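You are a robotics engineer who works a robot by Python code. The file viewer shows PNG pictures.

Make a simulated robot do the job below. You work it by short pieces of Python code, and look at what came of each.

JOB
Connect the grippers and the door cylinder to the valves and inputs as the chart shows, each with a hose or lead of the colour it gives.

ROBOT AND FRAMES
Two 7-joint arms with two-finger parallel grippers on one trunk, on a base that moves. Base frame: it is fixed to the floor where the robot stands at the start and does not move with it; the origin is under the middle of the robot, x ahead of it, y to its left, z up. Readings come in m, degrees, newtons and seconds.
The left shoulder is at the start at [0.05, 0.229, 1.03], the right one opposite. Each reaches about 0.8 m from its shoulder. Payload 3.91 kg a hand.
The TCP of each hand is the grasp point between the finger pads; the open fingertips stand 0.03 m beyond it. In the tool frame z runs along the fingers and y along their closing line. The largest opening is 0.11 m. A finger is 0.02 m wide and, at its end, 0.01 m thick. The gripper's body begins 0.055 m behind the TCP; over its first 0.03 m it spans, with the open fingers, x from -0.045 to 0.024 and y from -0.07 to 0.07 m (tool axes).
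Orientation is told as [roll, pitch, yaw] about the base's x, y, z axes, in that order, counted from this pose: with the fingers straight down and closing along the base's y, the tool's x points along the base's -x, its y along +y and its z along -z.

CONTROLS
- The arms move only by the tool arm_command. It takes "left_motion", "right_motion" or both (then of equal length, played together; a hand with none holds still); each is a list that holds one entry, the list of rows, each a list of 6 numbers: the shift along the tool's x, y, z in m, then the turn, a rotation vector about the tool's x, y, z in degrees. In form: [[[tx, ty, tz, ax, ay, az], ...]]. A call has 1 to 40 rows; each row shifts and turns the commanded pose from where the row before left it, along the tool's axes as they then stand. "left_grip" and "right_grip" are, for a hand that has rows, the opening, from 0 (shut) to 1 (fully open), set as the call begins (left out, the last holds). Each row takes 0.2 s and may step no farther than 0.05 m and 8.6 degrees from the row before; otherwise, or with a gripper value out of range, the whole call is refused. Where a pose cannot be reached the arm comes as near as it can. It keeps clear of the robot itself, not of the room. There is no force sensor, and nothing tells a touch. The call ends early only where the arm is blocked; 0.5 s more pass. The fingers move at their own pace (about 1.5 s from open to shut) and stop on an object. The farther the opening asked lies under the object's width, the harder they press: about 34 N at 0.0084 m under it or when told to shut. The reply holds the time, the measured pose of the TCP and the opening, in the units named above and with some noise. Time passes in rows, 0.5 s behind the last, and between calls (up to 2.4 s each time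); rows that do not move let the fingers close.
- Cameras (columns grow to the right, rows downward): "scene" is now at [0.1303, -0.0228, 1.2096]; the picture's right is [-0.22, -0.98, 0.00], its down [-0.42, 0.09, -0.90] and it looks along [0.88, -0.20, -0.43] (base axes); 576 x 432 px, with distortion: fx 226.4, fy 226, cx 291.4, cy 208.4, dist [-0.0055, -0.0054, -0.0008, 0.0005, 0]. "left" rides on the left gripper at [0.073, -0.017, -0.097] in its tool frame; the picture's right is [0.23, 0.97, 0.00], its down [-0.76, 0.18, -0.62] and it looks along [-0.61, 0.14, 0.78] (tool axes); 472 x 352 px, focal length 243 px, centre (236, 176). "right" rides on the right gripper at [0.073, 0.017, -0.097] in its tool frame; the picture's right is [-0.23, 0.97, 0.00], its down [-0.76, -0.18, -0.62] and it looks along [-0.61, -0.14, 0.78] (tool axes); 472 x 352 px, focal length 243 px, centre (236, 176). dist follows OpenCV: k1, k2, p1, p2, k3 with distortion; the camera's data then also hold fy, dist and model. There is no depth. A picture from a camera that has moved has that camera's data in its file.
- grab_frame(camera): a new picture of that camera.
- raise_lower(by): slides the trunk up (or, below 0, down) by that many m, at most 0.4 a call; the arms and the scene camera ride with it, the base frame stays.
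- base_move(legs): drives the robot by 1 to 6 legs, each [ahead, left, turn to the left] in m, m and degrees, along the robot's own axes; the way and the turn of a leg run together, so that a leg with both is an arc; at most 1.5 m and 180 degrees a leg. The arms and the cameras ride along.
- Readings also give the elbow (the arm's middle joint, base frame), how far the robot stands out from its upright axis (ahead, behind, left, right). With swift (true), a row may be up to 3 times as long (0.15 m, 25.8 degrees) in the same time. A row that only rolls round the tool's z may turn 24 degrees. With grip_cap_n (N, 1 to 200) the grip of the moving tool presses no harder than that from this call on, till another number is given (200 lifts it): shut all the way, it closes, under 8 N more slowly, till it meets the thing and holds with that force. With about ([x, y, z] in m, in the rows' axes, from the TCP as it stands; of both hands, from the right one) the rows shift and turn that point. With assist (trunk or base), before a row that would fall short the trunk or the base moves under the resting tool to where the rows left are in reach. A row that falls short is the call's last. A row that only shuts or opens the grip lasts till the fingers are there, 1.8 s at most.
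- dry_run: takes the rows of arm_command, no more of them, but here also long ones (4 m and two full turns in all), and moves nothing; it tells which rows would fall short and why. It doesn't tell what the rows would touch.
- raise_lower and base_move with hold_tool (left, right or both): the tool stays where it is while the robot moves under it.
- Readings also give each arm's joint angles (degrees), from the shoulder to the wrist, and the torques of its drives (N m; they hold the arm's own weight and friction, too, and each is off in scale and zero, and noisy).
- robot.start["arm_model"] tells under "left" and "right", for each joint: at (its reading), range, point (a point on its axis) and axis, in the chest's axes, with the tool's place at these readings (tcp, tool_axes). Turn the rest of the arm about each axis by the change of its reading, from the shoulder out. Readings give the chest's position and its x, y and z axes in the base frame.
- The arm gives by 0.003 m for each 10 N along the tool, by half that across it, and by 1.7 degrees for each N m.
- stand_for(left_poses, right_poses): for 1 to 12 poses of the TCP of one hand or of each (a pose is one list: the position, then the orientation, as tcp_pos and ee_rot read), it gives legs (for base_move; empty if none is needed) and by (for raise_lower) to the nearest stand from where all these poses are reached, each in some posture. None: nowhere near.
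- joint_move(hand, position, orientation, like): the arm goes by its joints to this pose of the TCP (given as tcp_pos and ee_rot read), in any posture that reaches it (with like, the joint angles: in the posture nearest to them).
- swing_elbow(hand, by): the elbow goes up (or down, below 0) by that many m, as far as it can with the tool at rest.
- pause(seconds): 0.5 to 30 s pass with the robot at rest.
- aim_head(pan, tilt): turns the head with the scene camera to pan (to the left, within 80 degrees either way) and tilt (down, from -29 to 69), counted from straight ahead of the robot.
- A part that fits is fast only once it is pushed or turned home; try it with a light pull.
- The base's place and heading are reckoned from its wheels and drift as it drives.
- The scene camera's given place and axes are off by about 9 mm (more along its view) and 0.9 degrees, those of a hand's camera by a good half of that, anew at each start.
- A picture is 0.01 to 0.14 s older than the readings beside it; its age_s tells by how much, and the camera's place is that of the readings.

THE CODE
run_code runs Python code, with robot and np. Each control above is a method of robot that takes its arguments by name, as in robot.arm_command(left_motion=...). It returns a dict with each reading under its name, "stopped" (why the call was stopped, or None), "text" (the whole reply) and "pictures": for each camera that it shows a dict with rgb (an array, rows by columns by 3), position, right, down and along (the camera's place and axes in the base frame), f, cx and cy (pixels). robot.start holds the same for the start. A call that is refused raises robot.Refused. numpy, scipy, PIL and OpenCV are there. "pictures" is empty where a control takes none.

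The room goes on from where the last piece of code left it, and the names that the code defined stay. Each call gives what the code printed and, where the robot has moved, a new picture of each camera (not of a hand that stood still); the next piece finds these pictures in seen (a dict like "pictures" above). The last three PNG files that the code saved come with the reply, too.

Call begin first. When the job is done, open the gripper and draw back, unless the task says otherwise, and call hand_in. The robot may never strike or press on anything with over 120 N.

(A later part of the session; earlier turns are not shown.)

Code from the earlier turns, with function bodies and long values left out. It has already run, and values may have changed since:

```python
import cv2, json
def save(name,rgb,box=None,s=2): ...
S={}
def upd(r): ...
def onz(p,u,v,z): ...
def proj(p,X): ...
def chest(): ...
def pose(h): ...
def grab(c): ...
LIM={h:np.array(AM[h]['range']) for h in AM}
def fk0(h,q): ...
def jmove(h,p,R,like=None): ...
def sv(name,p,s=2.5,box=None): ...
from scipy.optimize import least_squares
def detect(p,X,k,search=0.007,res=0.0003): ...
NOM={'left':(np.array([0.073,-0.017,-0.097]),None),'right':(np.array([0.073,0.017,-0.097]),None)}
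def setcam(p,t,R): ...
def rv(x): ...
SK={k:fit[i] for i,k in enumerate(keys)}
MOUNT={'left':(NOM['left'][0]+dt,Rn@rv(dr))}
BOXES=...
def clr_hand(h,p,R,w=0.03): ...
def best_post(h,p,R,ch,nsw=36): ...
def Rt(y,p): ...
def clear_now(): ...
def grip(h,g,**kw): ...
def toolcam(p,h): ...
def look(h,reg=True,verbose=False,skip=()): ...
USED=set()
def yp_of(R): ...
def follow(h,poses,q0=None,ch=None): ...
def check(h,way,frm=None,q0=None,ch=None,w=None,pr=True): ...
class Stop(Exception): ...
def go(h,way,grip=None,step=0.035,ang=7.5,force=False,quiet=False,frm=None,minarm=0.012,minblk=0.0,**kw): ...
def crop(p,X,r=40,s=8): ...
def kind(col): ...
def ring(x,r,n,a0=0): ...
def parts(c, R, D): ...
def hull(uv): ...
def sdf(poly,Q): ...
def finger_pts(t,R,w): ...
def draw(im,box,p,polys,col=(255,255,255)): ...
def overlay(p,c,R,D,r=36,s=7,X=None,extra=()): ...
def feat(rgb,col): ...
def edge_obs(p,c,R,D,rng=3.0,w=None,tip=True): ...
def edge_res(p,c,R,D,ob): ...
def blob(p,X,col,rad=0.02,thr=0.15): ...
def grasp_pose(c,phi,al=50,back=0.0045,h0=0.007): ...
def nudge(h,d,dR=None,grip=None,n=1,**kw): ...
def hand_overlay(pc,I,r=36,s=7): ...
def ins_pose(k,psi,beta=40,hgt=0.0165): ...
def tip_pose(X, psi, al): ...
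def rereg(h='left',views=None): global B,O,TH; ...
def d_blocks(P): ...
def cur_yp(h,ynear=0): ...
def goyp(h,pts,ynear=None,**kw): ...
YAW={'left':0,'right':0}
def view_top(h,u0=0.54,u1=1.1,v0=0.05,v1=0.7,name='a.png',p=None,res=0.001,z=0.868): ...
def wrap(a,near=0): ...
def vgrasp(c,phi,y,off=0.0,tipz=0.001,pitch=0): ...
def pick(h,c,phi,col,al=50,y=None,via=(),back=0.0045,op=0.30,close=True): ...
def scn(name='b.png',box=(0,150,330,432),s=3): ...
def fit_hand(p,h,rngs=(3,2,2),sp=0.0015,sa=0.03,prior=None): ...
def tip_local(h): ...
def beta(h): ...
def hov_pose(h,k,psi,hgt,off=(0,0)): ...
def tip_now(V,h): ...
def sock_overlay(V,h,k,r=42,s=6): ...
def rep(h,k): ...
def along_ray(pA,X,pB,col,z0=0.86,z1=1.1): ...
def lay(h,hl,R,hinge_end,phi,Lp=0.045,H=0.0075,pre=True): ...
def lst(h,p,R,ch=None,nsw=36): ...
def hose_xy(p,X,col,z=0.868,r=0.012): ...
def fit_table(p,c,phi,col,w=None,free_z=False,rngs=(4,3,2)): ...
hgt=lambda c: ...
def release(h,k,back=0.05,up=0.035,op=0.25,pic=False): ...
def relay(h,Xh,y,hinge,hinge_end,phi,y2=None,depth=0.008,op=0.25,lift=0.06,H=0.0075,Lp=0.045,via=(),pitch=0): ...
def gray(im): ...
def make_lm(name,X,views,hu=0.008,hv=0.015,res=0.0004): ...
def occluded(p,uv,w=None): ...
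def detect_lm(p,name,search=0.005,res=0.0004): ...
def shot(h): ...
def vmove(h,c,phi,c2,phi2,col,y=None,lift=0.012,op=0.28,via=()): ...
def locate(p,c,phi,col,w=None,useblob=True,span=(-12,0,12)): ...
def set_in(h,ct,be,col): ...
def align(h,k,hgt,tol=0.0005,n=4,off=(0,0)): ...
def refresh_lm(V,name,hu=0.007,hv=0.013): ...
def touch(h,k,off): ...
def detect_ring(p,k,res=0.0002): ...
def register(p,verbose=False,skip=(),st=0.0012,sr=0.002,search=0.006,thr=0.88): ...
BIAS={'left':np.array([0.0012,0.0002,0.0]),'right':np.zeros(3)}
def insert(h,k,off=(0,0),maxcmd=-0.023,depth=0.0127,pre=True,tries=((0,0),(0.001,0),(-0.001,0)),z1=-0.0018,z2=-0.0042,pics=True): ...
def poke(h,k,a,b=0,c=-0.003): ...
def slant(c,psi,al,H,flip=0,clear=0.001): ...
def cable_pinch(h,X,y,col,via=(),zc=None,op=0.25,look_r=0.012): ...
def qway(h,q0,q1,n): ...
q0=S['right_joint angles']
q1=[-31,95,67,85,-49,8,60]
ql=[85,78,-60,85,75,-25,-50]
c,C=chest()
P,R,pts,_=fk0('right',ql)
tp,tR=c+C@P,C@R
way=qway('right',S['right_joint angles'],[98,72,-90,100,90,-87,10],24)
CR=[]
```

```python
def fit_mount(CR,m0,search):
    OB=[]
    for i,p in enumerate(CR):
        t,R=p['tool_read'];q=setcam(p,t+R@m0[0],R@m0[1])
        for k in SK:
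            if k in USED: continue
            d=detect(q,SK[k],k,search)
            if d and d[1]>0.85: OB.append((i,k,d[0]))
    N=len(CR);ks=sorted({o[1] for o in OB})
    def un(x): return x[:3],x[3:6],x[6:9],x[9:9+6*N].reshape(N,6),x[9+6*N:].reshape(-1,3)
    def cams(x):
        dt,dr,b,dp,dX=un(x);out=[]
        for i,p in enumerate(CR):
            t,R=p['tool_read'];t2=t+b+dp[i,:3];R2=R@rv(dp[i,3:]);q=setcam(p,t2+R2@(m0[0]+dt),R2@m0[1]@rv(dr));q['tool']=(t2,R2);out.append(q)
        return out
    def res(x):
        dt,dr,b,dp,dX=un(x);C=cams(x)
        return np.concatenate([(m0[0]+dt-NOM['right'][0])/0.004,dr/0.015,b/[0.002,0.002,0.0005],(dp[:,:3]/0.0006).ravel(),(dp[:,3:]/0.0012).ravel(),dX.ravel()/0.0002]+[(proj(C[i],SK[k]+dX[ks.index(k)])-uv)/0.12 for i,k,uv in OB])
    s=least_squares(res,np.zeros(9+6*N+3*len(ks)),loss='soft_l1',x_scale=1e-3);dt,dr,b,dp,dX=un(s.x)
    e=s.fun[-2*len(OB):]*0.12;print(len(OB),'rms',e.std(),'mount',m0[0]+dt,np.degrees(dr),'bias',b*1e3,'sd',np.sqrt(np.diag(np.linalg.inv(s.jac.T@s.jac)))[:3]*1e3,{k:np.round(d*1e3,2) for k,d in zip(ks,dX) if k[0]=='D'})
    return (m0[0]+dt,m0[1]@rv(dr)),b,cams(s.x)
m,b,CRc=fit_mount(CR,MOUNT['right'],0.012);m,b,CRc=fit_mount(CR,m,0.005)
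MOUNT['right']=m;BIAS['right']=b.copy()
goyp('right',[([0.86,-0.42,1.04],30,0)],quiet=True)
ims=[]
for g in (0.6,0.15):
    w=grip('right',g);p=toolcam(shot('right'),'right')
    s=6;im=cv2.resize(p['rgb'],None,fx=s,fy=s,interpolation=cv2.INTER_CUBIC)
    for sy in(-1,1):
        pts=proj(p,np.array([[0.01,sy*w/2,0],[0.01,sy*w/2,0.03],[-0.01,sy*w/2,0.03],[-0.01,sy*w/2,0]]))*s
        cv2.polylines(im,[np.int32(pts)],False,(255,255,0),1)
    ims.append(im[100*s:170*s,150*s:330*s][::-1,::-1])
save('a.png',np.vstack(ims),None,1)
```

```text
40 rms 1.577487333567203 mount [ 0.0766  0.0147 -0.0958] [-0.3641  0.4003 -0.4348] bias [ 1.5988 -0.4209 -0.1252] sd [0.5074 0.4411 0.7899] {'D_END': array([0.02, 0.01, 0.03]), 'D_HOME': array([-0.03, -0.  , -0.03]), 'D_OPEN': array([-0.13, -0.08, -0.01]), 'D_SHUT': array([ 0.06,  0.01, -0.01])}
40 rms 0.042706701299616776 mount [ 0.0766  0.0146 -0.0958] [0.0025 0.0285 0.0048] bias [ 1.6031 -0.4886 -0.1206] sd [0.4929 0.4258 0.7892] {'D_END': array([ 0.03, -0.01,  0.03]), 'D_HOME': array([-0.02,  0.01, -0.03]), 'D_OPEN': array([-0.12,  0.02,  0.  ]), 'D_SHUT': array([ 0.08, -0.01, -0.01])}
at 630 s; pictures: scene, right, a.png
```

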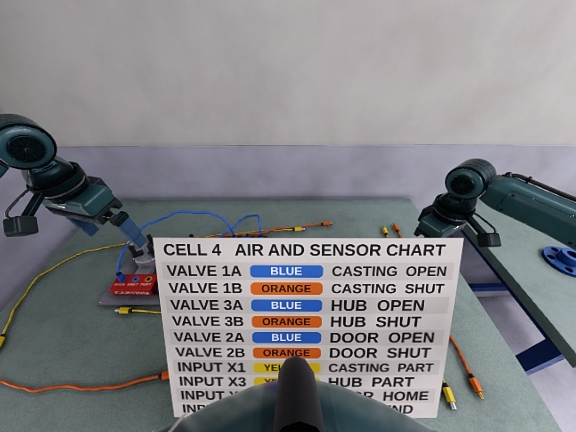

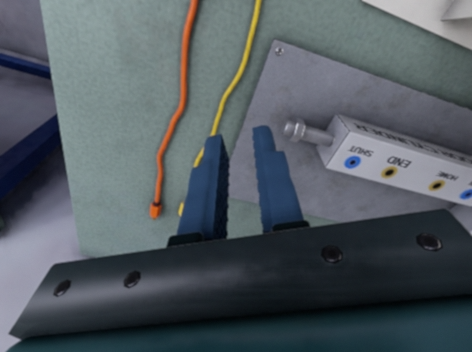

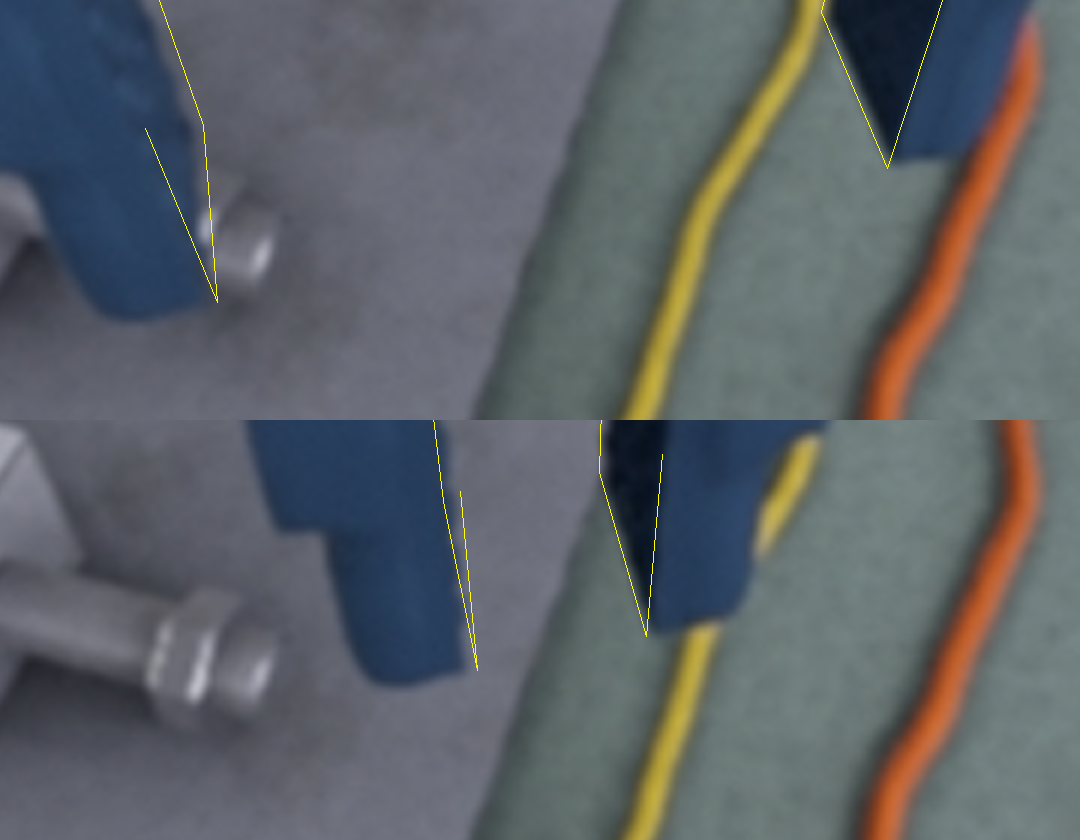

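```python
import inspect
import dis
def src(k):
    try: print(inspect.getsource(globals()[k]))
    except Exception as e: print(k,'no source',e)
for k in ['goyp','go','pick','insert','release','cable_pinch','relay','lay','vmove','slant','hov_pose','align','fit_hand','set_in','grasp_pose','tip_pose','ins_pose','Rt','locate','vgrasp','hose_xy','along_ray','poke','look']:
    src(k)
```

```text
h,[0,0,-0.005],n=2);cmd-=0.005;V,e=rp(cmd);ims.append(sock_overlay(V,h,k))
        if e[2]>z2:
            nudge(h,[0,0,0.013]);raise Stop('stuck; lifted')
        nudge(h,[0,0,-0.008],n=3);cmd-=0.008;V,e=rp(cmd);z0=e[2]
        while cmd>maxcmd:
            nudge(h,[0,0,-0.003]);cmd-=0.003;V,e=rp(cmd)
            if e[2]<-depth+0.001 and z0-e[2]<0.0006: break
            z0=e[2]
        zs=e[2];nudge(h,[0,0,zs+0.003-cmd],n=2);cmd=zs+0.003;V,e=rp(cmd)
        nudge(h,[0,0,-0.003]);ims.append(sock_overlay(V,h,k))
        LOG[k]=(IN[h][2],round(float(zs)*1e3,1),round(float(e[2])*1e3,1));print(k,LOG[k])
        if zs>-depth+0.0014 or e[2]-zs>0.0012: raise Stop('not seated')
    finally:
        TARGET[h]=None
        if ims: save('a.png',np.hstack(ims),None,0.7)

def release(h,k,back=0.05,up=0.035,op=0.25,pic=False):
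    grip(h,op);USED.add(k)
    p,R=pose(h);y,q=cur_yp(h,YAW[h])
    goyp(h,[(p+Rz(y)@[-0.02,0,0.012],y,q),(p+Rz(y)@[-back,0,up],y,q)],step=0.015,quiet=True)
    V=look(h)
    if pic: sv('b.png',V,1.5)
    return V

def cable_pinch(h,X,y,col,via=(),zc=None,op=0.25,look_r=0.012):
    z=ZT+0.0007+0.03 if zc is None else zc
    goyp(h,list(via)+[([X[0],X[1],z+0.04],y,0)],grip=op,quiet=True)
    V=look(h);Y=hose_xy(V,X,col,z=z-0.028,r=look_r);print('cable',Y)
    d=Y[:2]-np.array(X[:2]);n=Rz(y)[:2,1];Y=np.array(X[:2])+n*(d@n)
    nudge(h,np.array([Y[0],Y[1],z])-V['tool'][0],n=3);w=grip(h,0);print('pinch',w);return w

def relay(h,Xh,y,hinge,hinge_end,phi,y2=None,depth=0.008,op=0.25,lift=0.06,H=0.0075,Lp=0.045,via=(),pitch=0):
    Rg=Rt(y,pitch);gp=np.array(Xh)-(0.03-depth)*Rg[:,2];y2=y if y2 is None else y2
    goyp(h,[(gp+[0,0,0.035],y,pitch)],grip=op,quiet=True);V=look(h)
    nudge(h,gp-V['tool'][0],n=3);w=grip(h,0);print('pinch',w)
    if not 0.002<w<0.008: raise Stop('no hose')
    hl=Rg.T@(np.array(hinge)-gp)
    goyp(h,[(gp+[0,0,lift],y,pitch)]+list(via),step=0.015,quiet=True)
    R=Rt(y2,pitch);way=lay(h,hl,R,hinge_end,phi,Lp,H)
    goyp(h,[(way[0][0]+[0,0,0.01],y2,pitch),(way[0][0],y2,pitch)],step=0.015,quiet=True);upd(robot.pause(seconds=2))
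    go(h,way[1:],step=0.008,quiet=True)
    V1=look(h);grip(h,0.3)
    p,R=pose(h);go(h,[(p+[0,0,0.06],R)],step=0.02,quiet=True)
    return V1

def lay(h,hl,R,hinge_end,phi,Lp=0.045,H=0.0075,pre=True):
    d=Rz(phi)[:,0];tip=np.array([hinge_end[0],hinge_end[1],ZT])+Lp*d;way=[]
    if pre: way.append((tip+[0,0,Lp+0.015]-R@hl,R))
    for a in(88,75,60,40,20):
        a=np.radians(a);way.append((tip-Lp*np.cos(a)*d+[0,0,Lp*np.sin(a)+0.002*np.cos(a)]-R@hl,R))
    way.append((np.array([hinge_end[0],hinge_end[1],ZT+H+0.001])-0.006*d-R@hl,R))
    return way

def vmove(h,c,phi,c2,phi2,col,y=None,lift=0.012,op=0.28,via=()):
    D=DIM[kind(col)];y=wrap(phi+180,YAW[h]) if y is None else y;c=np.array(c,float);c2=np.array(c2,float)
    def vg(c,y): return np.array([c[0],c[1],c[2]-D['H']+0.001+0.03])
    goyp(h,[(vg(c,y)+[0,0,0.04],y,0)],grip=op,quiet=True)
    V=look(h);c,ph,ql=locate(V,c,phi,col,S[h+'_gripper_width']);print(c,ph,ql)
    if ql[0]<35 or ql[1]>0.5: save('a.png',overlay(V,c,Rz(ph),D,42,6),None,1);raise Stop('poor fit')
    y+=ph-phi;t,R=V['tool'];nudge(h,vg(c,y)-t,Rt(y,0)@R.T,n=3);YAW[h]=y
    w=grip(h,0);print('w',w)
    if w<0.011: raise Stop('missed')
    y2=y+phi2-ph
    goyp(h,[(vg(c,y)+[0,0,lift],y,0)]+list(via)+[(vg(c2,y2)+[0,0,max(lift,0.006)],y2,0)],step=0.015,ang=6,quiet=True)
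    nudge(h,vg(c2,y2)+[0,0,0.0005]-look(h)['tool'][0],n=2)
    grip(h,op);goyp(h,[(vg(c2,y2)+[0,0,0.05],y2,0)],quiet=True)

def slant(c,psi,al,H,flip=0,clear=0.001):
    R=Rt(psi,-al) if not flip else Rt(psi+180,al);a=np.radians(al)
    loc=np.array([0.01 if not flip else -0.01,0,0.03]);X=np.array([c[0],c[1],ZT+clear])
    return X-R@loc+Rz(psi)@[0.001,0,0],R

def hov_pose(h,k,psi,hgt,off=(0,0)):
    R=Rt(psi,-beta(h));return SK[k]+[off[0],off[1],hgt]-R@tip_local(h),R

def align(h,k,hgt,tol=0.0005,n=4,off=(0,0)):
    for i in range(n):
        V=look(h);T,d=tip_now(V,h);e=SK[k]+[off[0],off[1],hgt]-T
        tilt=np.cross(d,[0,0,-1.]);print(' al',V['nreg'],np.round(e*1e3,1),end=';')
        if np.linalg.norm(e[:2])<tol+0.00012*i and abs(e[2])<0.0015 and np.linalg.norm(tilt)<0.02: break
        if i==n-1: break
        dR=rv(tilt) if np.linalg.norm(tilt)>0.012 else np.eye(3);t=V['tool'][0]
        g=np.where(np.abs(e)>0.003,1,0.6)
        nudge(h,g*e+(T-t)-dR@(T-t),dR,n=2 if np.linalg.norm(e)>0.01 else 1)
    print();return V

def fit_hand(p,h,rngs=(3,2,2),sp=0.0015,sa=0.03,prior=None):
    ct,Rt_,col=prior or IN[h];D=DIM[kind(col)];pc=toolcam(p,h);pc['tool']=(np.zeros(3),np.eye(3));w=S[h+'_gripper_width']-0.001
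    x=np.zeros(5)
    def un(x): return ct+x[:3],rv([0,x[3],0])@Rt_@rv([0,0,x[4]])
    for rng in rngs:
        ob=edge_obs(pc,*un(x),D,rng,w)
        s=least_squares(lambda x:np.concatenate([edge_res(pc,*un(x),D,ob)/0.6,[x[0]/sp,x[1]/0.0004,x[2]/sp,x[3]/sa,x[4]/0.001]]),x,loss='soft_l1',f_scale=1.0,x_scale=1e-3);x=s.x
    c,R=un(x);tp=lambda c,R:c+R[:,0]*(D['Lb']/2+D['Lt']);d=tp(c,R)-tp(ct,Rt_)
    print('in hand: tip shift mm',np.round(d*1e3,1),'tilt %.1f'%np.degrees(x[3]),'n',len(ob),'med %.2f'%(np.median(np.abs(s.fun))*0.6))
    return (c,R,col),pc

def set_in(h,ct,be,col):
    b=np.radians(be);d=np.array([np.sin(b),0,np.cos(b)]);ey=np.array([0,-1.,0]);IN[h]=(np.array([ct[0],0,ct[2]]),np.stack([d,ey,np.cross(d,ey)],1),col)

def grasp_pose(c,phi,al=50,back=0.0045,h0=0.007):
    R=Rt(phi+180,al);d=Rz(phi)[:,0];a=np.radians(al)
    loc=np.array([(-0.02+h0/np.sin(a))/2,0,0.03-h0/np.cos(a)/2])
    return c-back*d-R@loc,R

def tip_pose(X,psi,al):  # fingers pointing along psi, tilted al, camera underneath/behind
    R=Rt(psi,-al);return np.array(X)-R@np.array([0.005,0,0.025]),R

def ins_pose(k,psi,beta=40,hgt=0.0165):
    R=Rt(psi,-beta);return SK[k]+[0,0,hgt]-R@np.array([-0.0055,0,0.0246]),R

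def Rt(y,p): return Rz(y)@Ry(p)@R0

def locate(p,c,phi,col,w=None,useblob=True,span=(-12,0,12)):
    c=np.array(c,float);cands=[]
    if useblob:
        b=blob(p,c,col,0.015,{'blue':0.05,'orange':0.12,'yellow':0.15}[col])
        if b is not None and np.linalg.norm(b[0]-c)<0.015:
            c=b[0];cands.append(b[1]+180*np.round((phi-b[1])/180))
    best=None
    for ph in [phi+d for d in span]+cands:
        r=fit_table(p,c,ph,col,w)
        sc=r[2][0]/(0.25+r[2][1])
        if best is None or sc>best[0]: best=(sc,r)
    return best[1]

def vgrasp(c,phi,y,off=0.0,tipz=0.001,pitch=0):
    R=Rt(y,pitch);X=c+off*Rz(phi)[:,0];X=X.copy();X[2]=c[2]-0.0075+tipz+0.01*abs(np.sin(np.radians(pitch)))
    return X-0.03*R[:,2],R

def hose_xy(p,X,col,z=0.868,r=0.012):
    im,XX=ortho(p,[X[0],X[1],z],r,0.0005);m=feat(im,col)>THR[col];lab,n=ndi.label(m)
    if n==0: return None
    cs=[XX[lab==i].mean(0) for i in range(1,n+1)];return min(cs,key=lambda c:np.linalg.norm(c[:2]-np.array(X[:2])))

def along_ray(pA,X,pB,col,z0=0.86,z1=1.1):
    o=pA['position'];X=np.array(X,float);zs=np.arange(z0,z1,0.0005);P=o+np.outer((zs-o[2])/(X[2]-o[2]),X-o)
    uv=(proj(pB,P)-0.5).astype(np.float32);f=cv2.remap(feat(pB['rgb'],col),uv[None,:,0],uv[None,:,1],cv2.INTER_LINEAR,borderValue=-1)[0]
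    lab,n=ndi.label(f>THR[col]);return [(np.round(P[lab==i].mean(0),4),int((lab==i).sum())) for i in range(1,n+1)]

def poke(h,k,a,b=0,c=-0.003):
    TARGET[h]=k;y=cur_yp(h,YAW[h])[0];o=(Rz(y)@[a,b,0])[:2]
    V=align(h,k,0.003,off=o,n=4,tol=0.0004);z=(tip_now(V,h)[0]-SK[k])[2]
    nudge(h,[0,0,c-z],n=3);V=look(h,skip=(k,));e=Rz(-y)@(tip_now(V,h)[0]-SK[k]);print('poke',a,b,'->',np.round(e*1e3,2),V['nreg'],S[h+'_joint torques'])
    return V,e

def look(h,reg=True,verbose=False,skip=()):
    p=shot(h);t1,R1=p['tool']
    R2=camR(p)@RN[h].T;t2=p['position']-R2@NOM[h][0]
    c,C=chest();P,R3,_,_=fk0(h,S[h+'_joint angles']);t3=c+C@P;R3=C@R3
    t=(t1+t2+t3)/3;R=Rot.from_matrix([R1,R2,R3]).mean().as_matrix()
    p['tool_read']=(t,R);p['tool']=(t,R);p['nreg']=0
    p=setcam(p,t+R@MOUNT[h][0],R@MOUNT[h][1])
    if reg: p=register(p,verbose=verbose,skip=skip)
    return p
at 630 s; pictures: none, as the robot has not moved
```

```python
upd(robot.aim_head(pan=15,tilt=40))
ps=grab('scene');save('b.png',ps['rgb'],(60,120,460,400),3)
V=look('left',verbose=True);sv('a.png',V,2)
V2=look('right',verbose=True);sv('c.png',V2,2)
print(chest()[0],pose('left')[0],pose('right')[0],YAW)
```

```text
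reg C_SHUT:0.02 C_PART:0.02 H_SHUT:0.10 H_PART:0.09 X1:0.12 X2:0.16 X3:0.05 X4:0.10 LC_OPEN:0.08 LC_SHUT:0.06 LC_PART:0.10 LH_OPEN:0.23 LH_SHUT:0.27 LH_PART:0.27 LX1:0.09 LX2:0.01 LX3:0.12 LX4:0.16 dt mm [-0.2  0.2 -0.2] dr [-0.02  0.01 -0.06]
reg D_HOME:0.07 D_END:0.08 D_SHUT:0.07 LD_HOME:0.22 LD_END:0.25 LD_SHUT:0.30 dt mm [ 2.6 -0.7 -0.1] dr [ 0.   -0.01  0.08]
[ 0.4015 -0.0964  1.2849] [0.8327 0.2556 1.1428] [ 0.8615 -0.4197  1.0422] {'left': np.float64(-14.853956317894225), 'right': np.float64(30.52705676220064)}
at 631 s; pictures: scene, b.png, a.png, c.png
```

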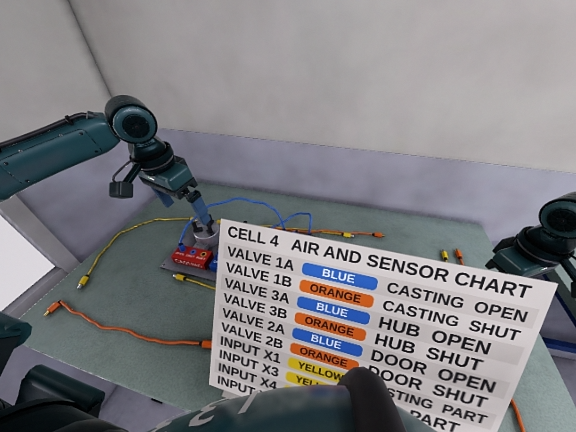

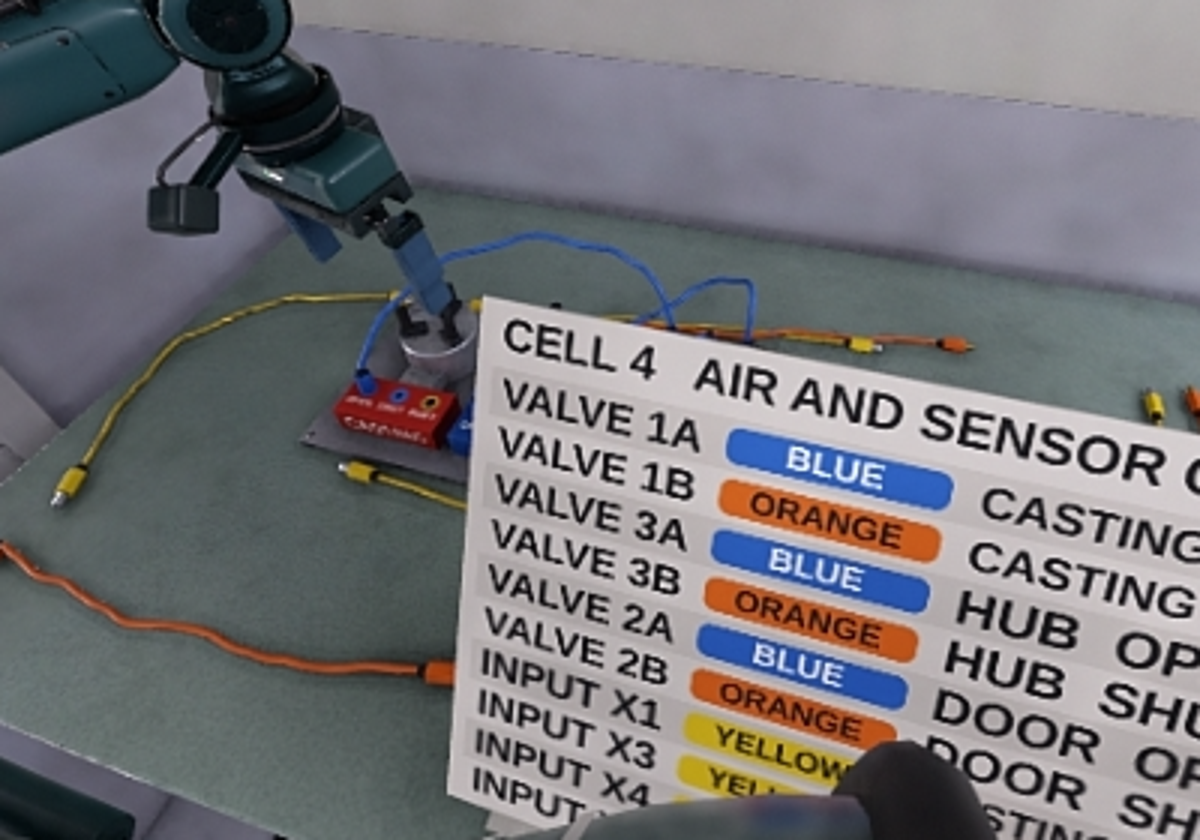

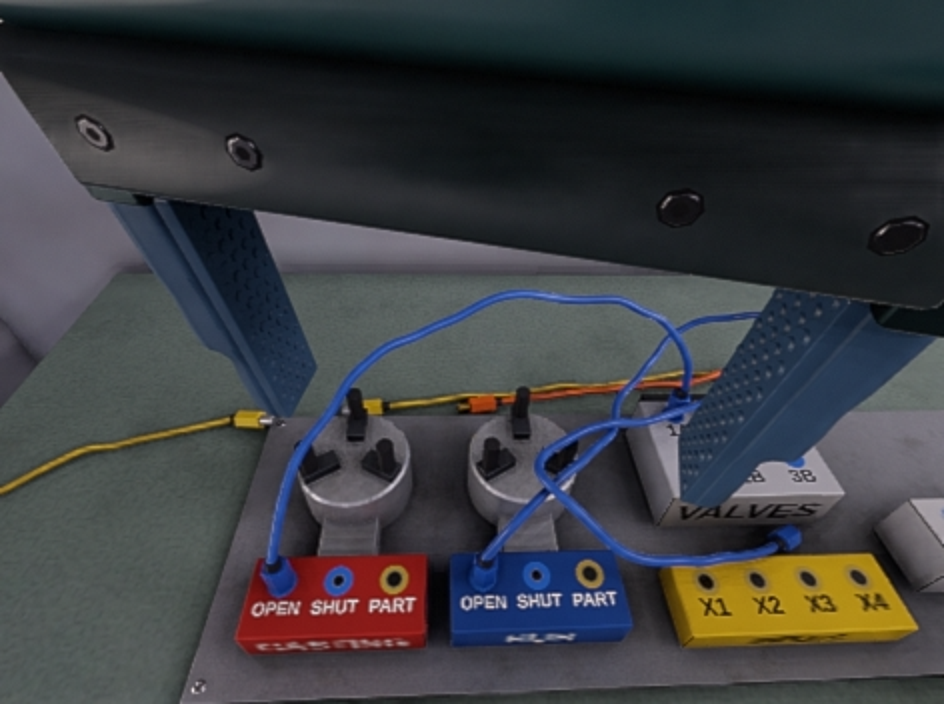

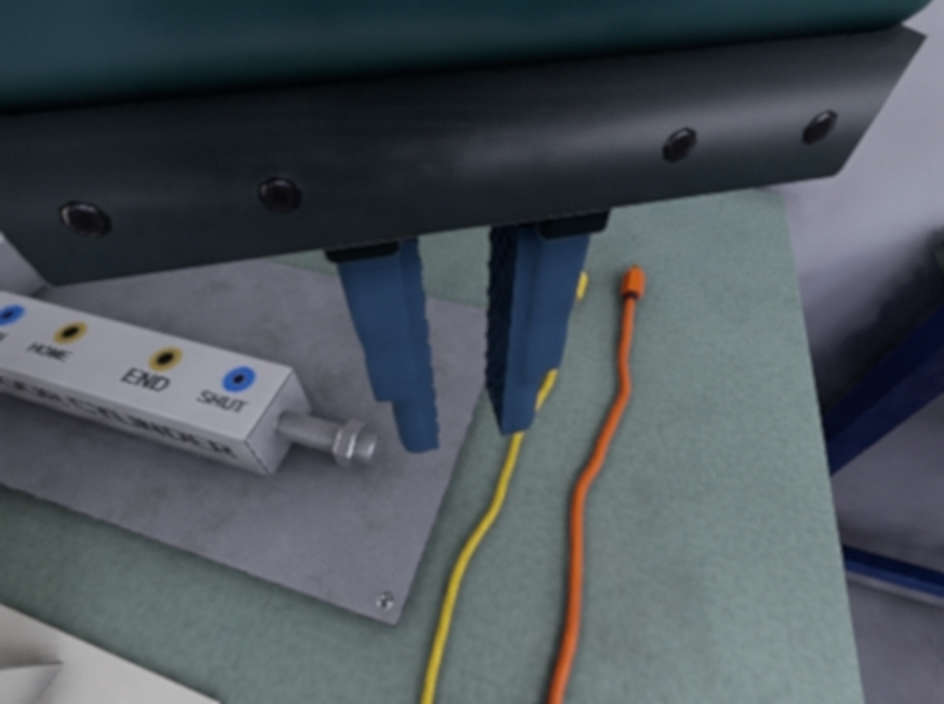

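```python
VA=V
goyp('left',[([0.87,0.14,1.09],-50,-15)],grip=0.3)
VB=look('left',verbose=True);sv('a.png',VB,2)
goyp('left',[([0.90,0.08,1.06],-80,-15)])
VC=look('left',verbose=True);sv('b.png',VC,2)
print(BOXES)
```

```text
left at [0.868 0.141 1.086] err [-2.5  0.9 -4.3] deg 0.3 w 0.0332 q [ 76  60 -75 109  84 -80  -1] clr h 64 126 a 104
reg X1:0.03 X2:0.11 X3:0.05 X4:0.02 1B:0.03 2B:0.07 D_OPEN:0.10 D_HOME:0.12 D_END:0.04 D_SHUT:0.06 LX1:0.12 LX2:0.10 LX3:0.08 LX4:0.07 L2A:0.05 L1B:0.15 LD_OPEN:0.13 LD_HOME:0.16 LD_END:0.15 LD_SHUT:0.08 dt mm [ 0.5  0.9 -0.4] dr [-0.05  0.01 -0.14]
left at [0.901 0.081 1.06 ] err [1.  1.1 0.4] deg 0.4 w 0.0332 q [ 76  46 -77  95  88 -80 -33] clr h 66 122 a 95
reg X3:0.06 X4:0.07 1B:0.10 2B:0.10 3B:0.10 LX2:0.19 LX3:0.08 LX4:0.08 L1A:0.60 L2A:0.07 L1B:0.22 L2B:0.27 L3B:0.12 dt mm [0.9 0.1 0. ] dr [-0.03 -0.03 -0.05]
[([0.841, 0.279, 0.859], [0.895, 0.391, 0.8975]), ([0.841, 0.149, 0.859], [0.895, 0.261, 0.8975]), ([0.84, -0.04, 0.859], [0.89, 0.11, 0.8915]), ([0.924, -0.03, 0.859], [1.03, 0.1, 0.9135]), ([0.868, -0.295, 0.859], [0.92, -0.075, 0.9135]), ([0.88, -0.37, 0.88], [0.905, -0.295, 0.903]), ([0.818, -0.395, 0.859], [1.04, 0.425, 0.8655]), ([0.579, -0.328, 0.859], [0.773, 0.092, 0.864]), ([0.546, -0.6, 0.82], [1.275, 0.672, 0.859])]
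at 635 s; pictures: scene, left, a.png, b.png
```

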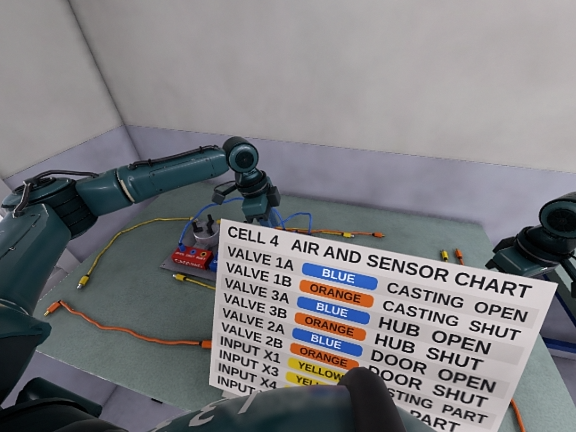

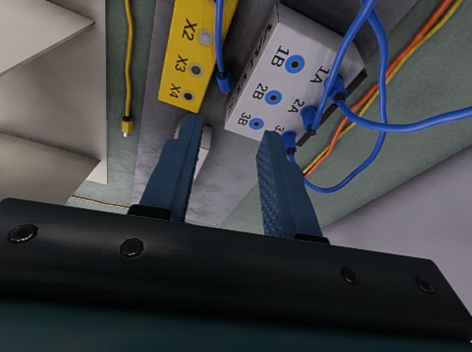

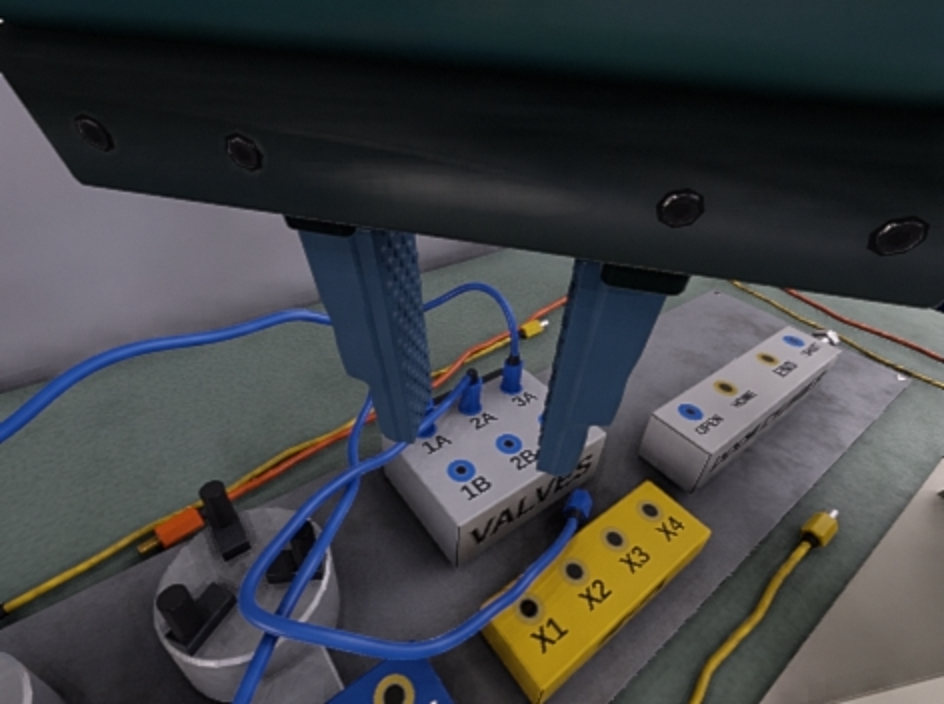

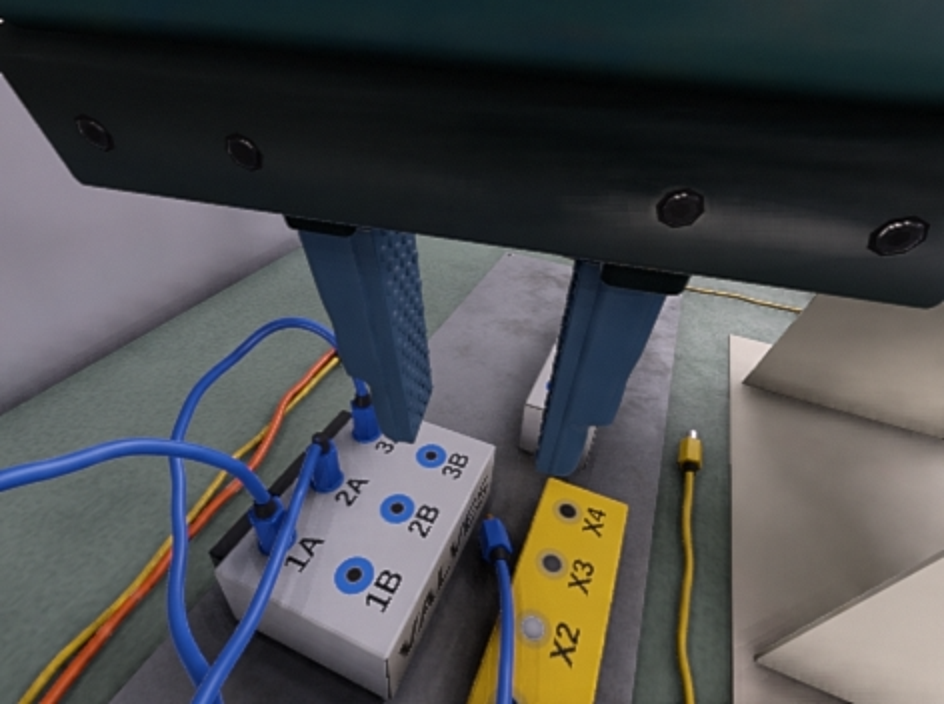

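```python
for (x,y) in [(496,538),(502,566),(505,585),(506,610),(507,640),(507,670),(507,695)]:
    X=onz(VC,x/2,y/2,0.89)
    print((x,y),along_ray(VC,X,VB,'blue',0.866,0.97),along_ray(VC,X,VA,'blue',0.866,0.97))
print()
for (x,y) in [(520,585),(490,615),(450,640),(400,652),(340,645),(270,622)]:
    X=onz(VB,x/2,y/2,0.9)
    print((x,y),along_ray(VB,X,VA,'blue',0.88,1.0))
```

```text
(496, 538) [] []
(502, 566) [] []
(505, 585) [] []
(506, 610) [] []
(507, 640) [] []
(507, 670) [] []
(507, 695) [] []

(520, 585) []
(490, 615) []
(450, 640) []
(400, 652) []
(340, 645) []
(270, 622) []
at 635 s; pictures: none, as the robot has not moved
```

```python
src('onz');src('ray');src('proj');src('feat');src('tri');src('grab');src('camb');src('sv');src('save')
print(onz(VC,248,269,0.89),proj(VC,SK['X3']),VC['rgb'][269,248],VC['rgb'].shape)
```

```text
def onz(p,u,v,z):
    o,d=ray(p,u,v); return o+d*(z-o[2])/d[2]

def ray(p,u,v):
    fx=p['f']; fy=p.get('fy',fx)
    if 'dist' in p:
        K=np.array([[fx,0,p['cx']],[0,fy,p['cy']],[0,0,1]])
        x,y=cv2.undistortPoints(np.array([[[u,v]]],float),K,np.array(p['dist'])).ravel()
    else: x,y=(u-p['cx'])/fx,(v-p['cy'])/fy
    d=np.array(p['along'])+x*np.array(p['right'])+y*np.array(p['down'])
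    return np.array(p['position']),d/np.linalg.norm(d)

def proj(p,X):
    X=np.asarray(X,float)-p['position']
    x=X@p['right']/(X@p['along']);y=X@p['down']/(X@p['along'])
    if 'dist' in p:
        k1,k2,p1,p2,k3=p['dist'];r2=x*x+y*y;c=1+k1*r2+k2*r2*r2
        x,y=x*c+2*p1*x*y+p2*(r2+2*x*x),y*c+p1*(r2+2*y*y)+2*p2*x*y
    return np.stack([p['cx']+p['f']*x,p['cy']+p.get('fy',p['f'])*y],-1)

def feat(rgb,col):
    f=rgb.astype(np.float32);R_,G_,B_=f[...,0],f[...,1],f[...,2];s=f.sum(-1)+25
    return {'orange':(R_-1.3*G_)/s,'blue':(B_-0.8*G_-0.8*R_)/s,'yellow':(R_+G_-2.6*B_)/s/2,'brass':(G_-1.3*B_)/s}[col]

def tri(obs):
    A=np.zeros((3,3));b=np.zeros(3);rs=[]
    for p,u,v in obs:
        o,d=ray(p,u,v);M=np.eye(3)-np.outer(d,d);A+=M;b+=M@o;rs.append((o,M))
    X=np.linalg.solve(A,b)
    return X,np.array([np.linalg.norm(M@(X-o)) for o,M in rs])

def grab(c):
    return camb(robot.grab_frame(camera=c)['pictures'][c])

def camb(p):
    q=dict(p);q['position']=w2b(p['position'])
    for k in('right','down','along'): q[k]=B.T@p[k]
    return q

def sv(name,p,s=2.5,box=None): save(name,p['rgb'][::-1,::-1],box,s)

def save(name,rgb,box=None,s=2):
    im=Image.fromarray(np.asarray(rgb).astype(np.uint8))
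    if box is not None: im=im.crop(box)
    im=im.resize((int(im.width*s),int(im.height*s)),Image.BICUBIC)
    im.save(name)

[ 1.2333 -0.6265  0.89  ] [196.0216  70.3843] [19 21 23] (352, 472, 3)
at 635 s; pictures: none, as the robot has not moved
```

```python
def px(x,y,s=2): return 472-x/s,352-y/s
for (x,y) in [(496,538),(502,566),(505,585),(506,610),(507,640),(507,670),(507,695)]:
    X=onz(VC,*px(x,y),0.89)
    print((x,y),along_ray(VC,X,VB,'blue',0.866,0.97),along_ray(VC,X,VA,'blue',0.866,0.97))
print()
for (x,y) in [(520,585),(490,615),(450,640),(400,652),(340,645),(270,622)]:
    X=onz(VB,*px(x,y),0.9)
    print((x,y),along_ray(VB,X,VA,'blue',0.88,1.0))
```

```text
(496, 538) [(array([0.9064, 0.0152, 0.891 ]), 101)] [(array([0.9068, 0.0133, 0.888 ]), 89)]
(502, 566) [(array([0.897 , 0.0335, 0.8982]), 116)] [(array([0.897 , 0.0338, 0.8987]), 88)]
(505, 585) [(array([0.8922, 0.0427, 0.899 ]), 61)] [(array([0.8923, 0.0422, 0.898 ]), 49)]
(506, 610) [(array([0.8875, 0.0561, 0.9032]), 48)] [(array([0.8875, 0.0562, 0.9035]), 39)]
(507, 640) [(array([0.8823, 0.0721, 0.9117]), 38)] [(array([0.8823, 0.0724, 0.9125]), 35)]
(507, 670) [(array([0.8783, 0.086 , 0.9195]), 31)] [(array([0.8783, 0.0864, 0.9205]), 33)]
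(507, 695) [(array([0.8755, 0.0954, 0.9232]), 28)] [(array([0.8755, 0.0953, 0.923 ]), 25)]

(520, 585) [(array([0.8784, 0.0945, 0.9145]), 139)]
(490, 615) [(array([0.8657, 0.1276, 0.9457]), 98)]
(450, 640) [(array([0.8733, 0.1425, 0.9282]), 112)]
(400, 652) [(array([0.8928, 0.1576, 0.8985]), 75), (array([0.876 , 0.1655, 0.9442]), 78)]
(340, 645) [(array([0.882 , 0.1857, 0.9675]), 61)]
(270, 622) [(array([0.8972, 0.2031, 0.98  ]), 79)]
at 635 s; pictures: none, as the robot has not moved
```

```python
print(LIM['left'])
Xp=np.array([0.8845,0.065,0.908])
def tcp_for(X,y,p,depth=0.008): return np.array(X)-(0.03-depth)*Rt(y,p)[:,2]
gp=tcp_for(Xp,107,8)
goyp('left',[([0.88,0.12,1.10],-40,0),([0.88,0.12,1.10],107,8),(gp+[0,0,0.06],107,8),(gp,107,8)],test=True)
ch=chest()
for P in ([0.92,-0.06,1.03],[0.94,-0.08,1.03],[0.90,-0.06,1.02],[0.92,-0.1,1.03]):
    P=np.array(P)
    for y in (-45,-60,-75):
        t=tcp_for(P+[0,0,0.055],y,-55);b=best_post('left',t,Rt(y,-55),ch)
        print('L',P,y,None if b is None else (np.round(b[1:4],3),np.round(b[4])),np.round(clr_hand('left',t,Rt(y,-55)),3))
    for y in (60,75,90):
        R=Rt(y,-40);t=P-R@[-0.0025,0,0.026];b=best_post('right',t,R,ch)
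        print('R',P,y,None if b is None else (np.round(b[1:4],3),np.round(b[4])),np.round(clr_hand('right',t,R),3))
```

```text
[[ -66.  170.]
 [ -23.  147.]
 [-147.  147.]
 [   2.  144.]
 [-164.  164.]
 [-115.  115.]
 [-172.  172.]]
check: rows 34 hand-chart 43 hand-blocks 12 arm 68 self 139 ikerr 0.2 qend [ 65.  40. -84.  91.  73. -72. 159.]
every row is in reach
L [ 0.92 -0.06  1.03] -45 (array([ 0.009,  0.126, 11.088]), array([ 115.,   33., -136.,  115.,   11.,  -22.,  103.])) [0.014 0.173]
L [ 0.92 -0.06  1.03] -60 (array([ 0.041,  0.151, 30.927]), array([  99.,   44., -116.,  108.,   80.,  -14.,   12.])) [0.041 0.173]
L [ 0.92 -0.06  1.03] -75 (array([ 0.064,  0.117, 45.973]), array([ 45.,  32., -40.,  98.,  82., -65., -34.])) [0.06  0.157]
R [ 0.92 -0.06  1.03] 60 (array([ 0.036,  0.083, 13.516]), array([ 110.,   15., -133.,   97.,   87.,  -13.,   26.])) [0.061 0.124]
R [ 0.92 -0.06  1.03] 75 (array([ 0.048,  0.096, 21.405]), array([ 103.,   20., -126.,   90.,  128.,  -22.,  -32.])) [0.085 0.124]
R [ 0.92 -0.06  1.03] 90 (array([ 0.054,  0.091, 21.927]), array([ 101.,   18., -125.,   80.,  -30.,   35.,  115.])) [0.118 0.124]
L [ 0.94 -0.08  1.03] -45 (array([ 0.024,  0.118, 14.586]), array([ 112.,   29., -132.,  110.,   17.,  -21.,   97.])) [0.021 0.173]
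L [ 0.94 -0.08  1.03] -60 (array([ 0.05 ,  0.133, 22.442]), array([ 105.,   35., -125.,  103.,   86.,   -8.,   12.])) [0.063 0.171]
L [ 0.94 -0.08  1.03] -75 (array([ 0.065,  0.12 , 51.71 ]), array([ 54.,  32., -52.,  92.,  88., -58., -34.])) [0.08 0.16]
R [ 0.94 -0.08  1.03] 60 (array([ 0.044,  0.1  , 20.435]), array([ 104.,   21., -127.,   94.,   96.,  -19.,   10.])) [0.07  0.124]
R [ 0.94 -0.08  1.03] 75 (array([ 0.053,  0.098, 19.94 ]), array([ 103.,   21., -127.,   85.,  138.,  -24.,  -43.])) [0.099 0.124]
R [ 0.94 -0.08  1.03] 90 (array([ 0.057,  0.092, 20.666]), array([ 101.,   18., -126.,   75.,  -26.,   39.,  109.])) [0.127 0.124]
L [ 0.9  -0.06  1.02] -45 (array([-0.01 ,  0.113, 24.846]), array([ 33.,  31., -40., 119.,  40., -64.,  12.])) [-0.003  0.163]
L [ 0.9  -0.06  1.02] -60 (array([ 0.024,  0.159, 31.814]), array([  87.,   48., -103.,  112.,   70.,  -22.,   15.])) [0.021 0.164]
L [ 0.9  -0.06  1.02] -75 (array([ 0.06 ,  0.153, 41.417]), array([ 66.,  46., -74., 103.,  99., -41., -32.])) [0.041 0.158]
R [ 0.9  -0.06  1.02] 60 (array([ 0.019,  0.085, 13.098]), array([ 109.,   16., -134.,  101.,   69.,  -13.,   44.])) [0.045 0.114]
R [ 0.9  -0.06  1.02] 75 (array([ 0.036,  0.099, 20.765]), array([ 103.,   21., -126.,   94.,  119.,  -19.,  -24.])) [0.066 0.114]
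R [ 0.9  -0.06  1.02] 90 (array([ 0.046,  0.094, 21.238]), array([ 101.,   19., -126.,   85.,  -33.,   31.,  117.])) [0.099 0.114]
L [ 0.92 -0.1   1.03] -45 (array([-0.001,  0.134, 30.957]), array([  94.,   36., -110.,  113.,   34.,  -34.,   67.])) [-0.004  0.173]
L [ 0.92 -0.1   1.03] -60 (array([ 0.035,  0.118, 14.065]), array([ 112.,   29., -133.,  107.,   15.,   -5.,   90.])) [0.039 0.173]
L [ 0.92 -0.1   1.03] -75 (array([ 0.059,  0.14 , 47.065]), array([  87.,   39., -100.,   97.,  115.,  -28.,  -35.])) [0.062 0.166]
R [ 0.92 -0.1   1.03] 60 (array([ 0.034,  0.109, 17.684]), array([ 107.,   25., -129.,  100.,   89.,  -17.,   17.])) [0.045 0.124]
R [ 0.92 -0.1   1.03] 75 (array([ 0.052,  0.107, 17.18 ]), array([ 106.,   25., -130.,   92.,  137.,  -22.,  -43.])) [0.077 0.124]
R [ 0.92 -0.1   1.03] 90 (array([ 0.06 ,  0.102, 18.   ]), array([ 103.,   22., -129.,   82.,  -25.,   35.,  108.])) [0.099 0.124]
at 635 s; pictures: scene
```

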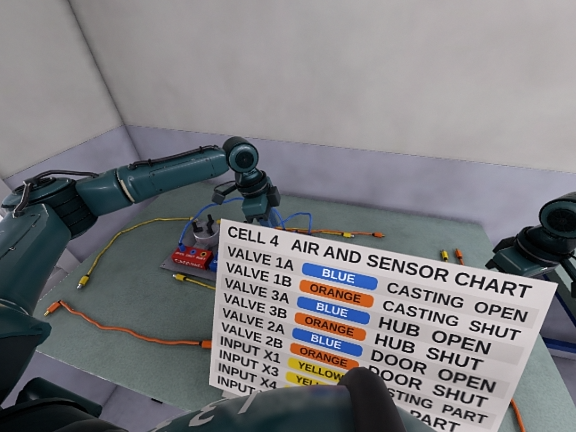

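```python
goyp('left',[([0.88,0.12,1.10],-40,0),([0.88,0.12,1.10],107,8),(gp+[0,0,0.045],107,8)],grip=0.2,ang=8.4)
V=look('left',verbose=True)
im=V['rgb'].copy()
for X in [Xp,[0.9065,0.014,0.885],[0.8783,0.086,0.92]]:
    u,v=proj(V,X);cv2.circle(im,(int(u),int(v)),3,(255,0,0),1)
save('a.png',im[::-1,::-1],None,2)
```

```text
left at [0.882 0.066 0.976] err [-1.3 -1.9  1.3] deg 0.4 w 0.0222 q [ 69  41 -83  95  76 -77 161] clr h 43 53 a 71
reg X2:0.06 X3:0.07 X4:0.98 1B:0.09 2B:0.04 LX3:0.64 L1A:1.50 L1B:0.79 L2B:1.12 dt mm [ 1.1  0.3 -0.4] dr [ 0.03  0.02 -0.09]
at 641 s; pictures: scene, left, a.png
```

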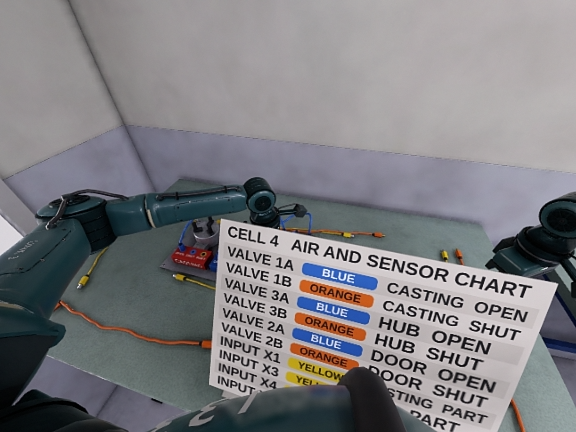

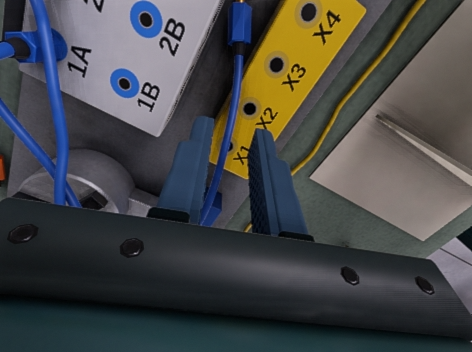

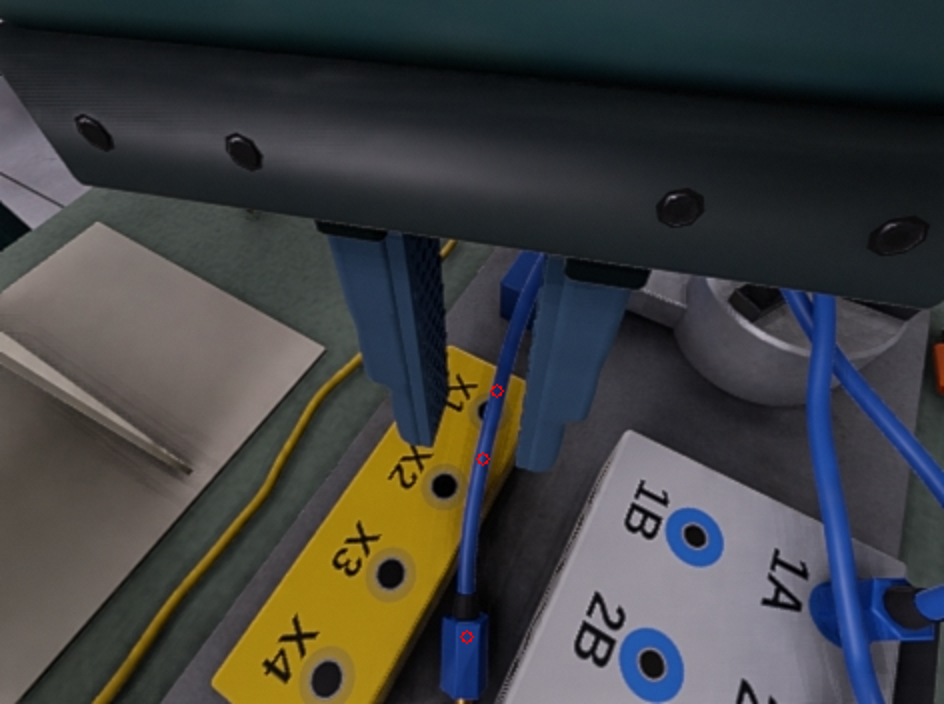

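```python
Xp=np.array([0.8868,0.058,0.9045]);gp=tcp_for(Xp,107,8,0.0075)
nudge('left',gp-V['tool'][0],n=4)
V=look('left');print(V['tool'][0]-gp)
w=grip('left',0);print(w)
goyp('left',[(gp+[0,0,0.06],107,8)],step=0.015)
V=look('left');sv('a.png',V,2)
```

```text
[-0.0011  0.0012 -0.0003]
0.0054
left at [0.887 0.06  0.987] err [ 1.  -0.9  0.5] deg 0.3 w 0.0054 q [ 70  40 -82  95  77 -78 161] clr h 62 38 a 67
at 646 s; pictures: scene, left, a.png
```

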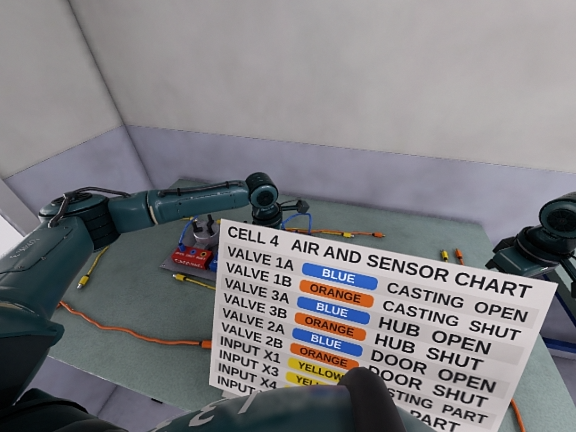

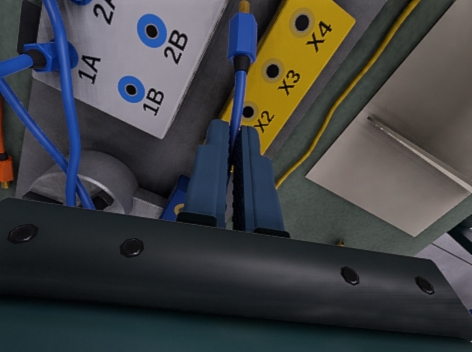

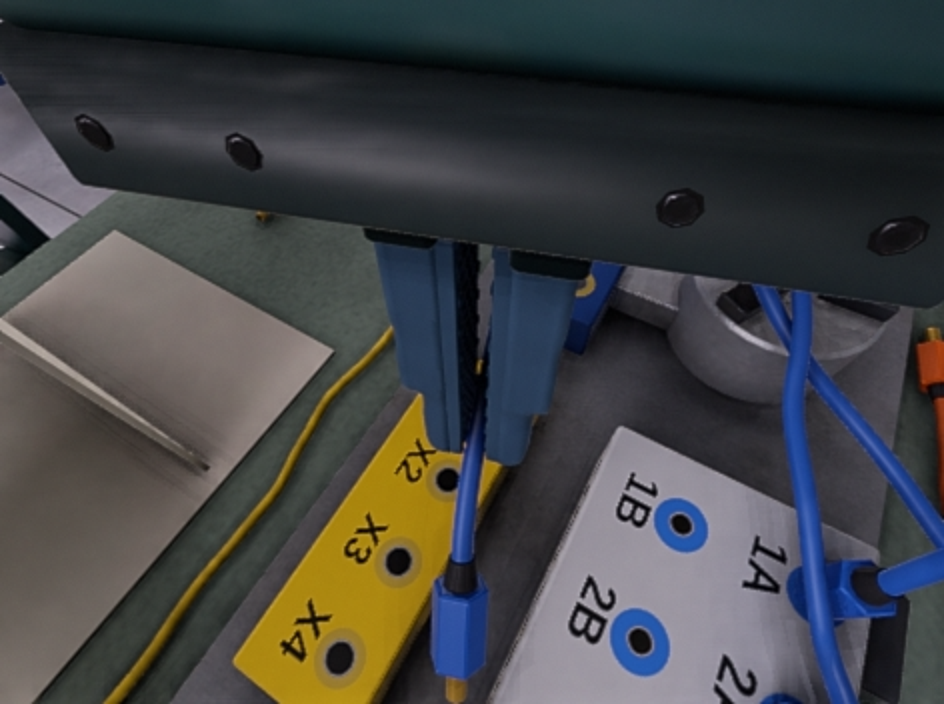

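```python
P=np.array([0.92,-0.07,1.03])
tl=tcp_for(P+[0,0,0.055],-70,-55);print(tl)
goyp('left',[([0.89,0.06,1.09],107,-12),([0.90,0.05,1.11],20,-12),([0.91,0.02,1.11],-55,-25),(tl,-70,-55)],step=0.02,ang=7)
VL=look('left',verbose=True);sv('a.png',VL,2)
R=Rt(80,-40);tr=P-R@[-0.0025,0,0.026]-0.07*R[:,2];print(tr)
goyp('right',[([0.90,-0.33,1.08],70,-20),(tr,80,-40)],test=True)
```

```text
[ 0.9138 -0.0531  1.0976]
left at [ 0.912 -0.053  1.096] err [-1.8  0.2 -2. ] deg 0.4 w 0.0054 q [ 68  44 -76 102  93 -39 -22] clr h 14 90 a 55
[ 0.909  -0.1327  1.1019]
check: rows 14 hand-chart 59 hand-blocks 137 arm 28 self 124 ikerr 0.0 qend [ 66.  33. -64.  94.  88. -68. -27.]
every row is in reach
at 656 s; pictures: scene, left, a.png
```

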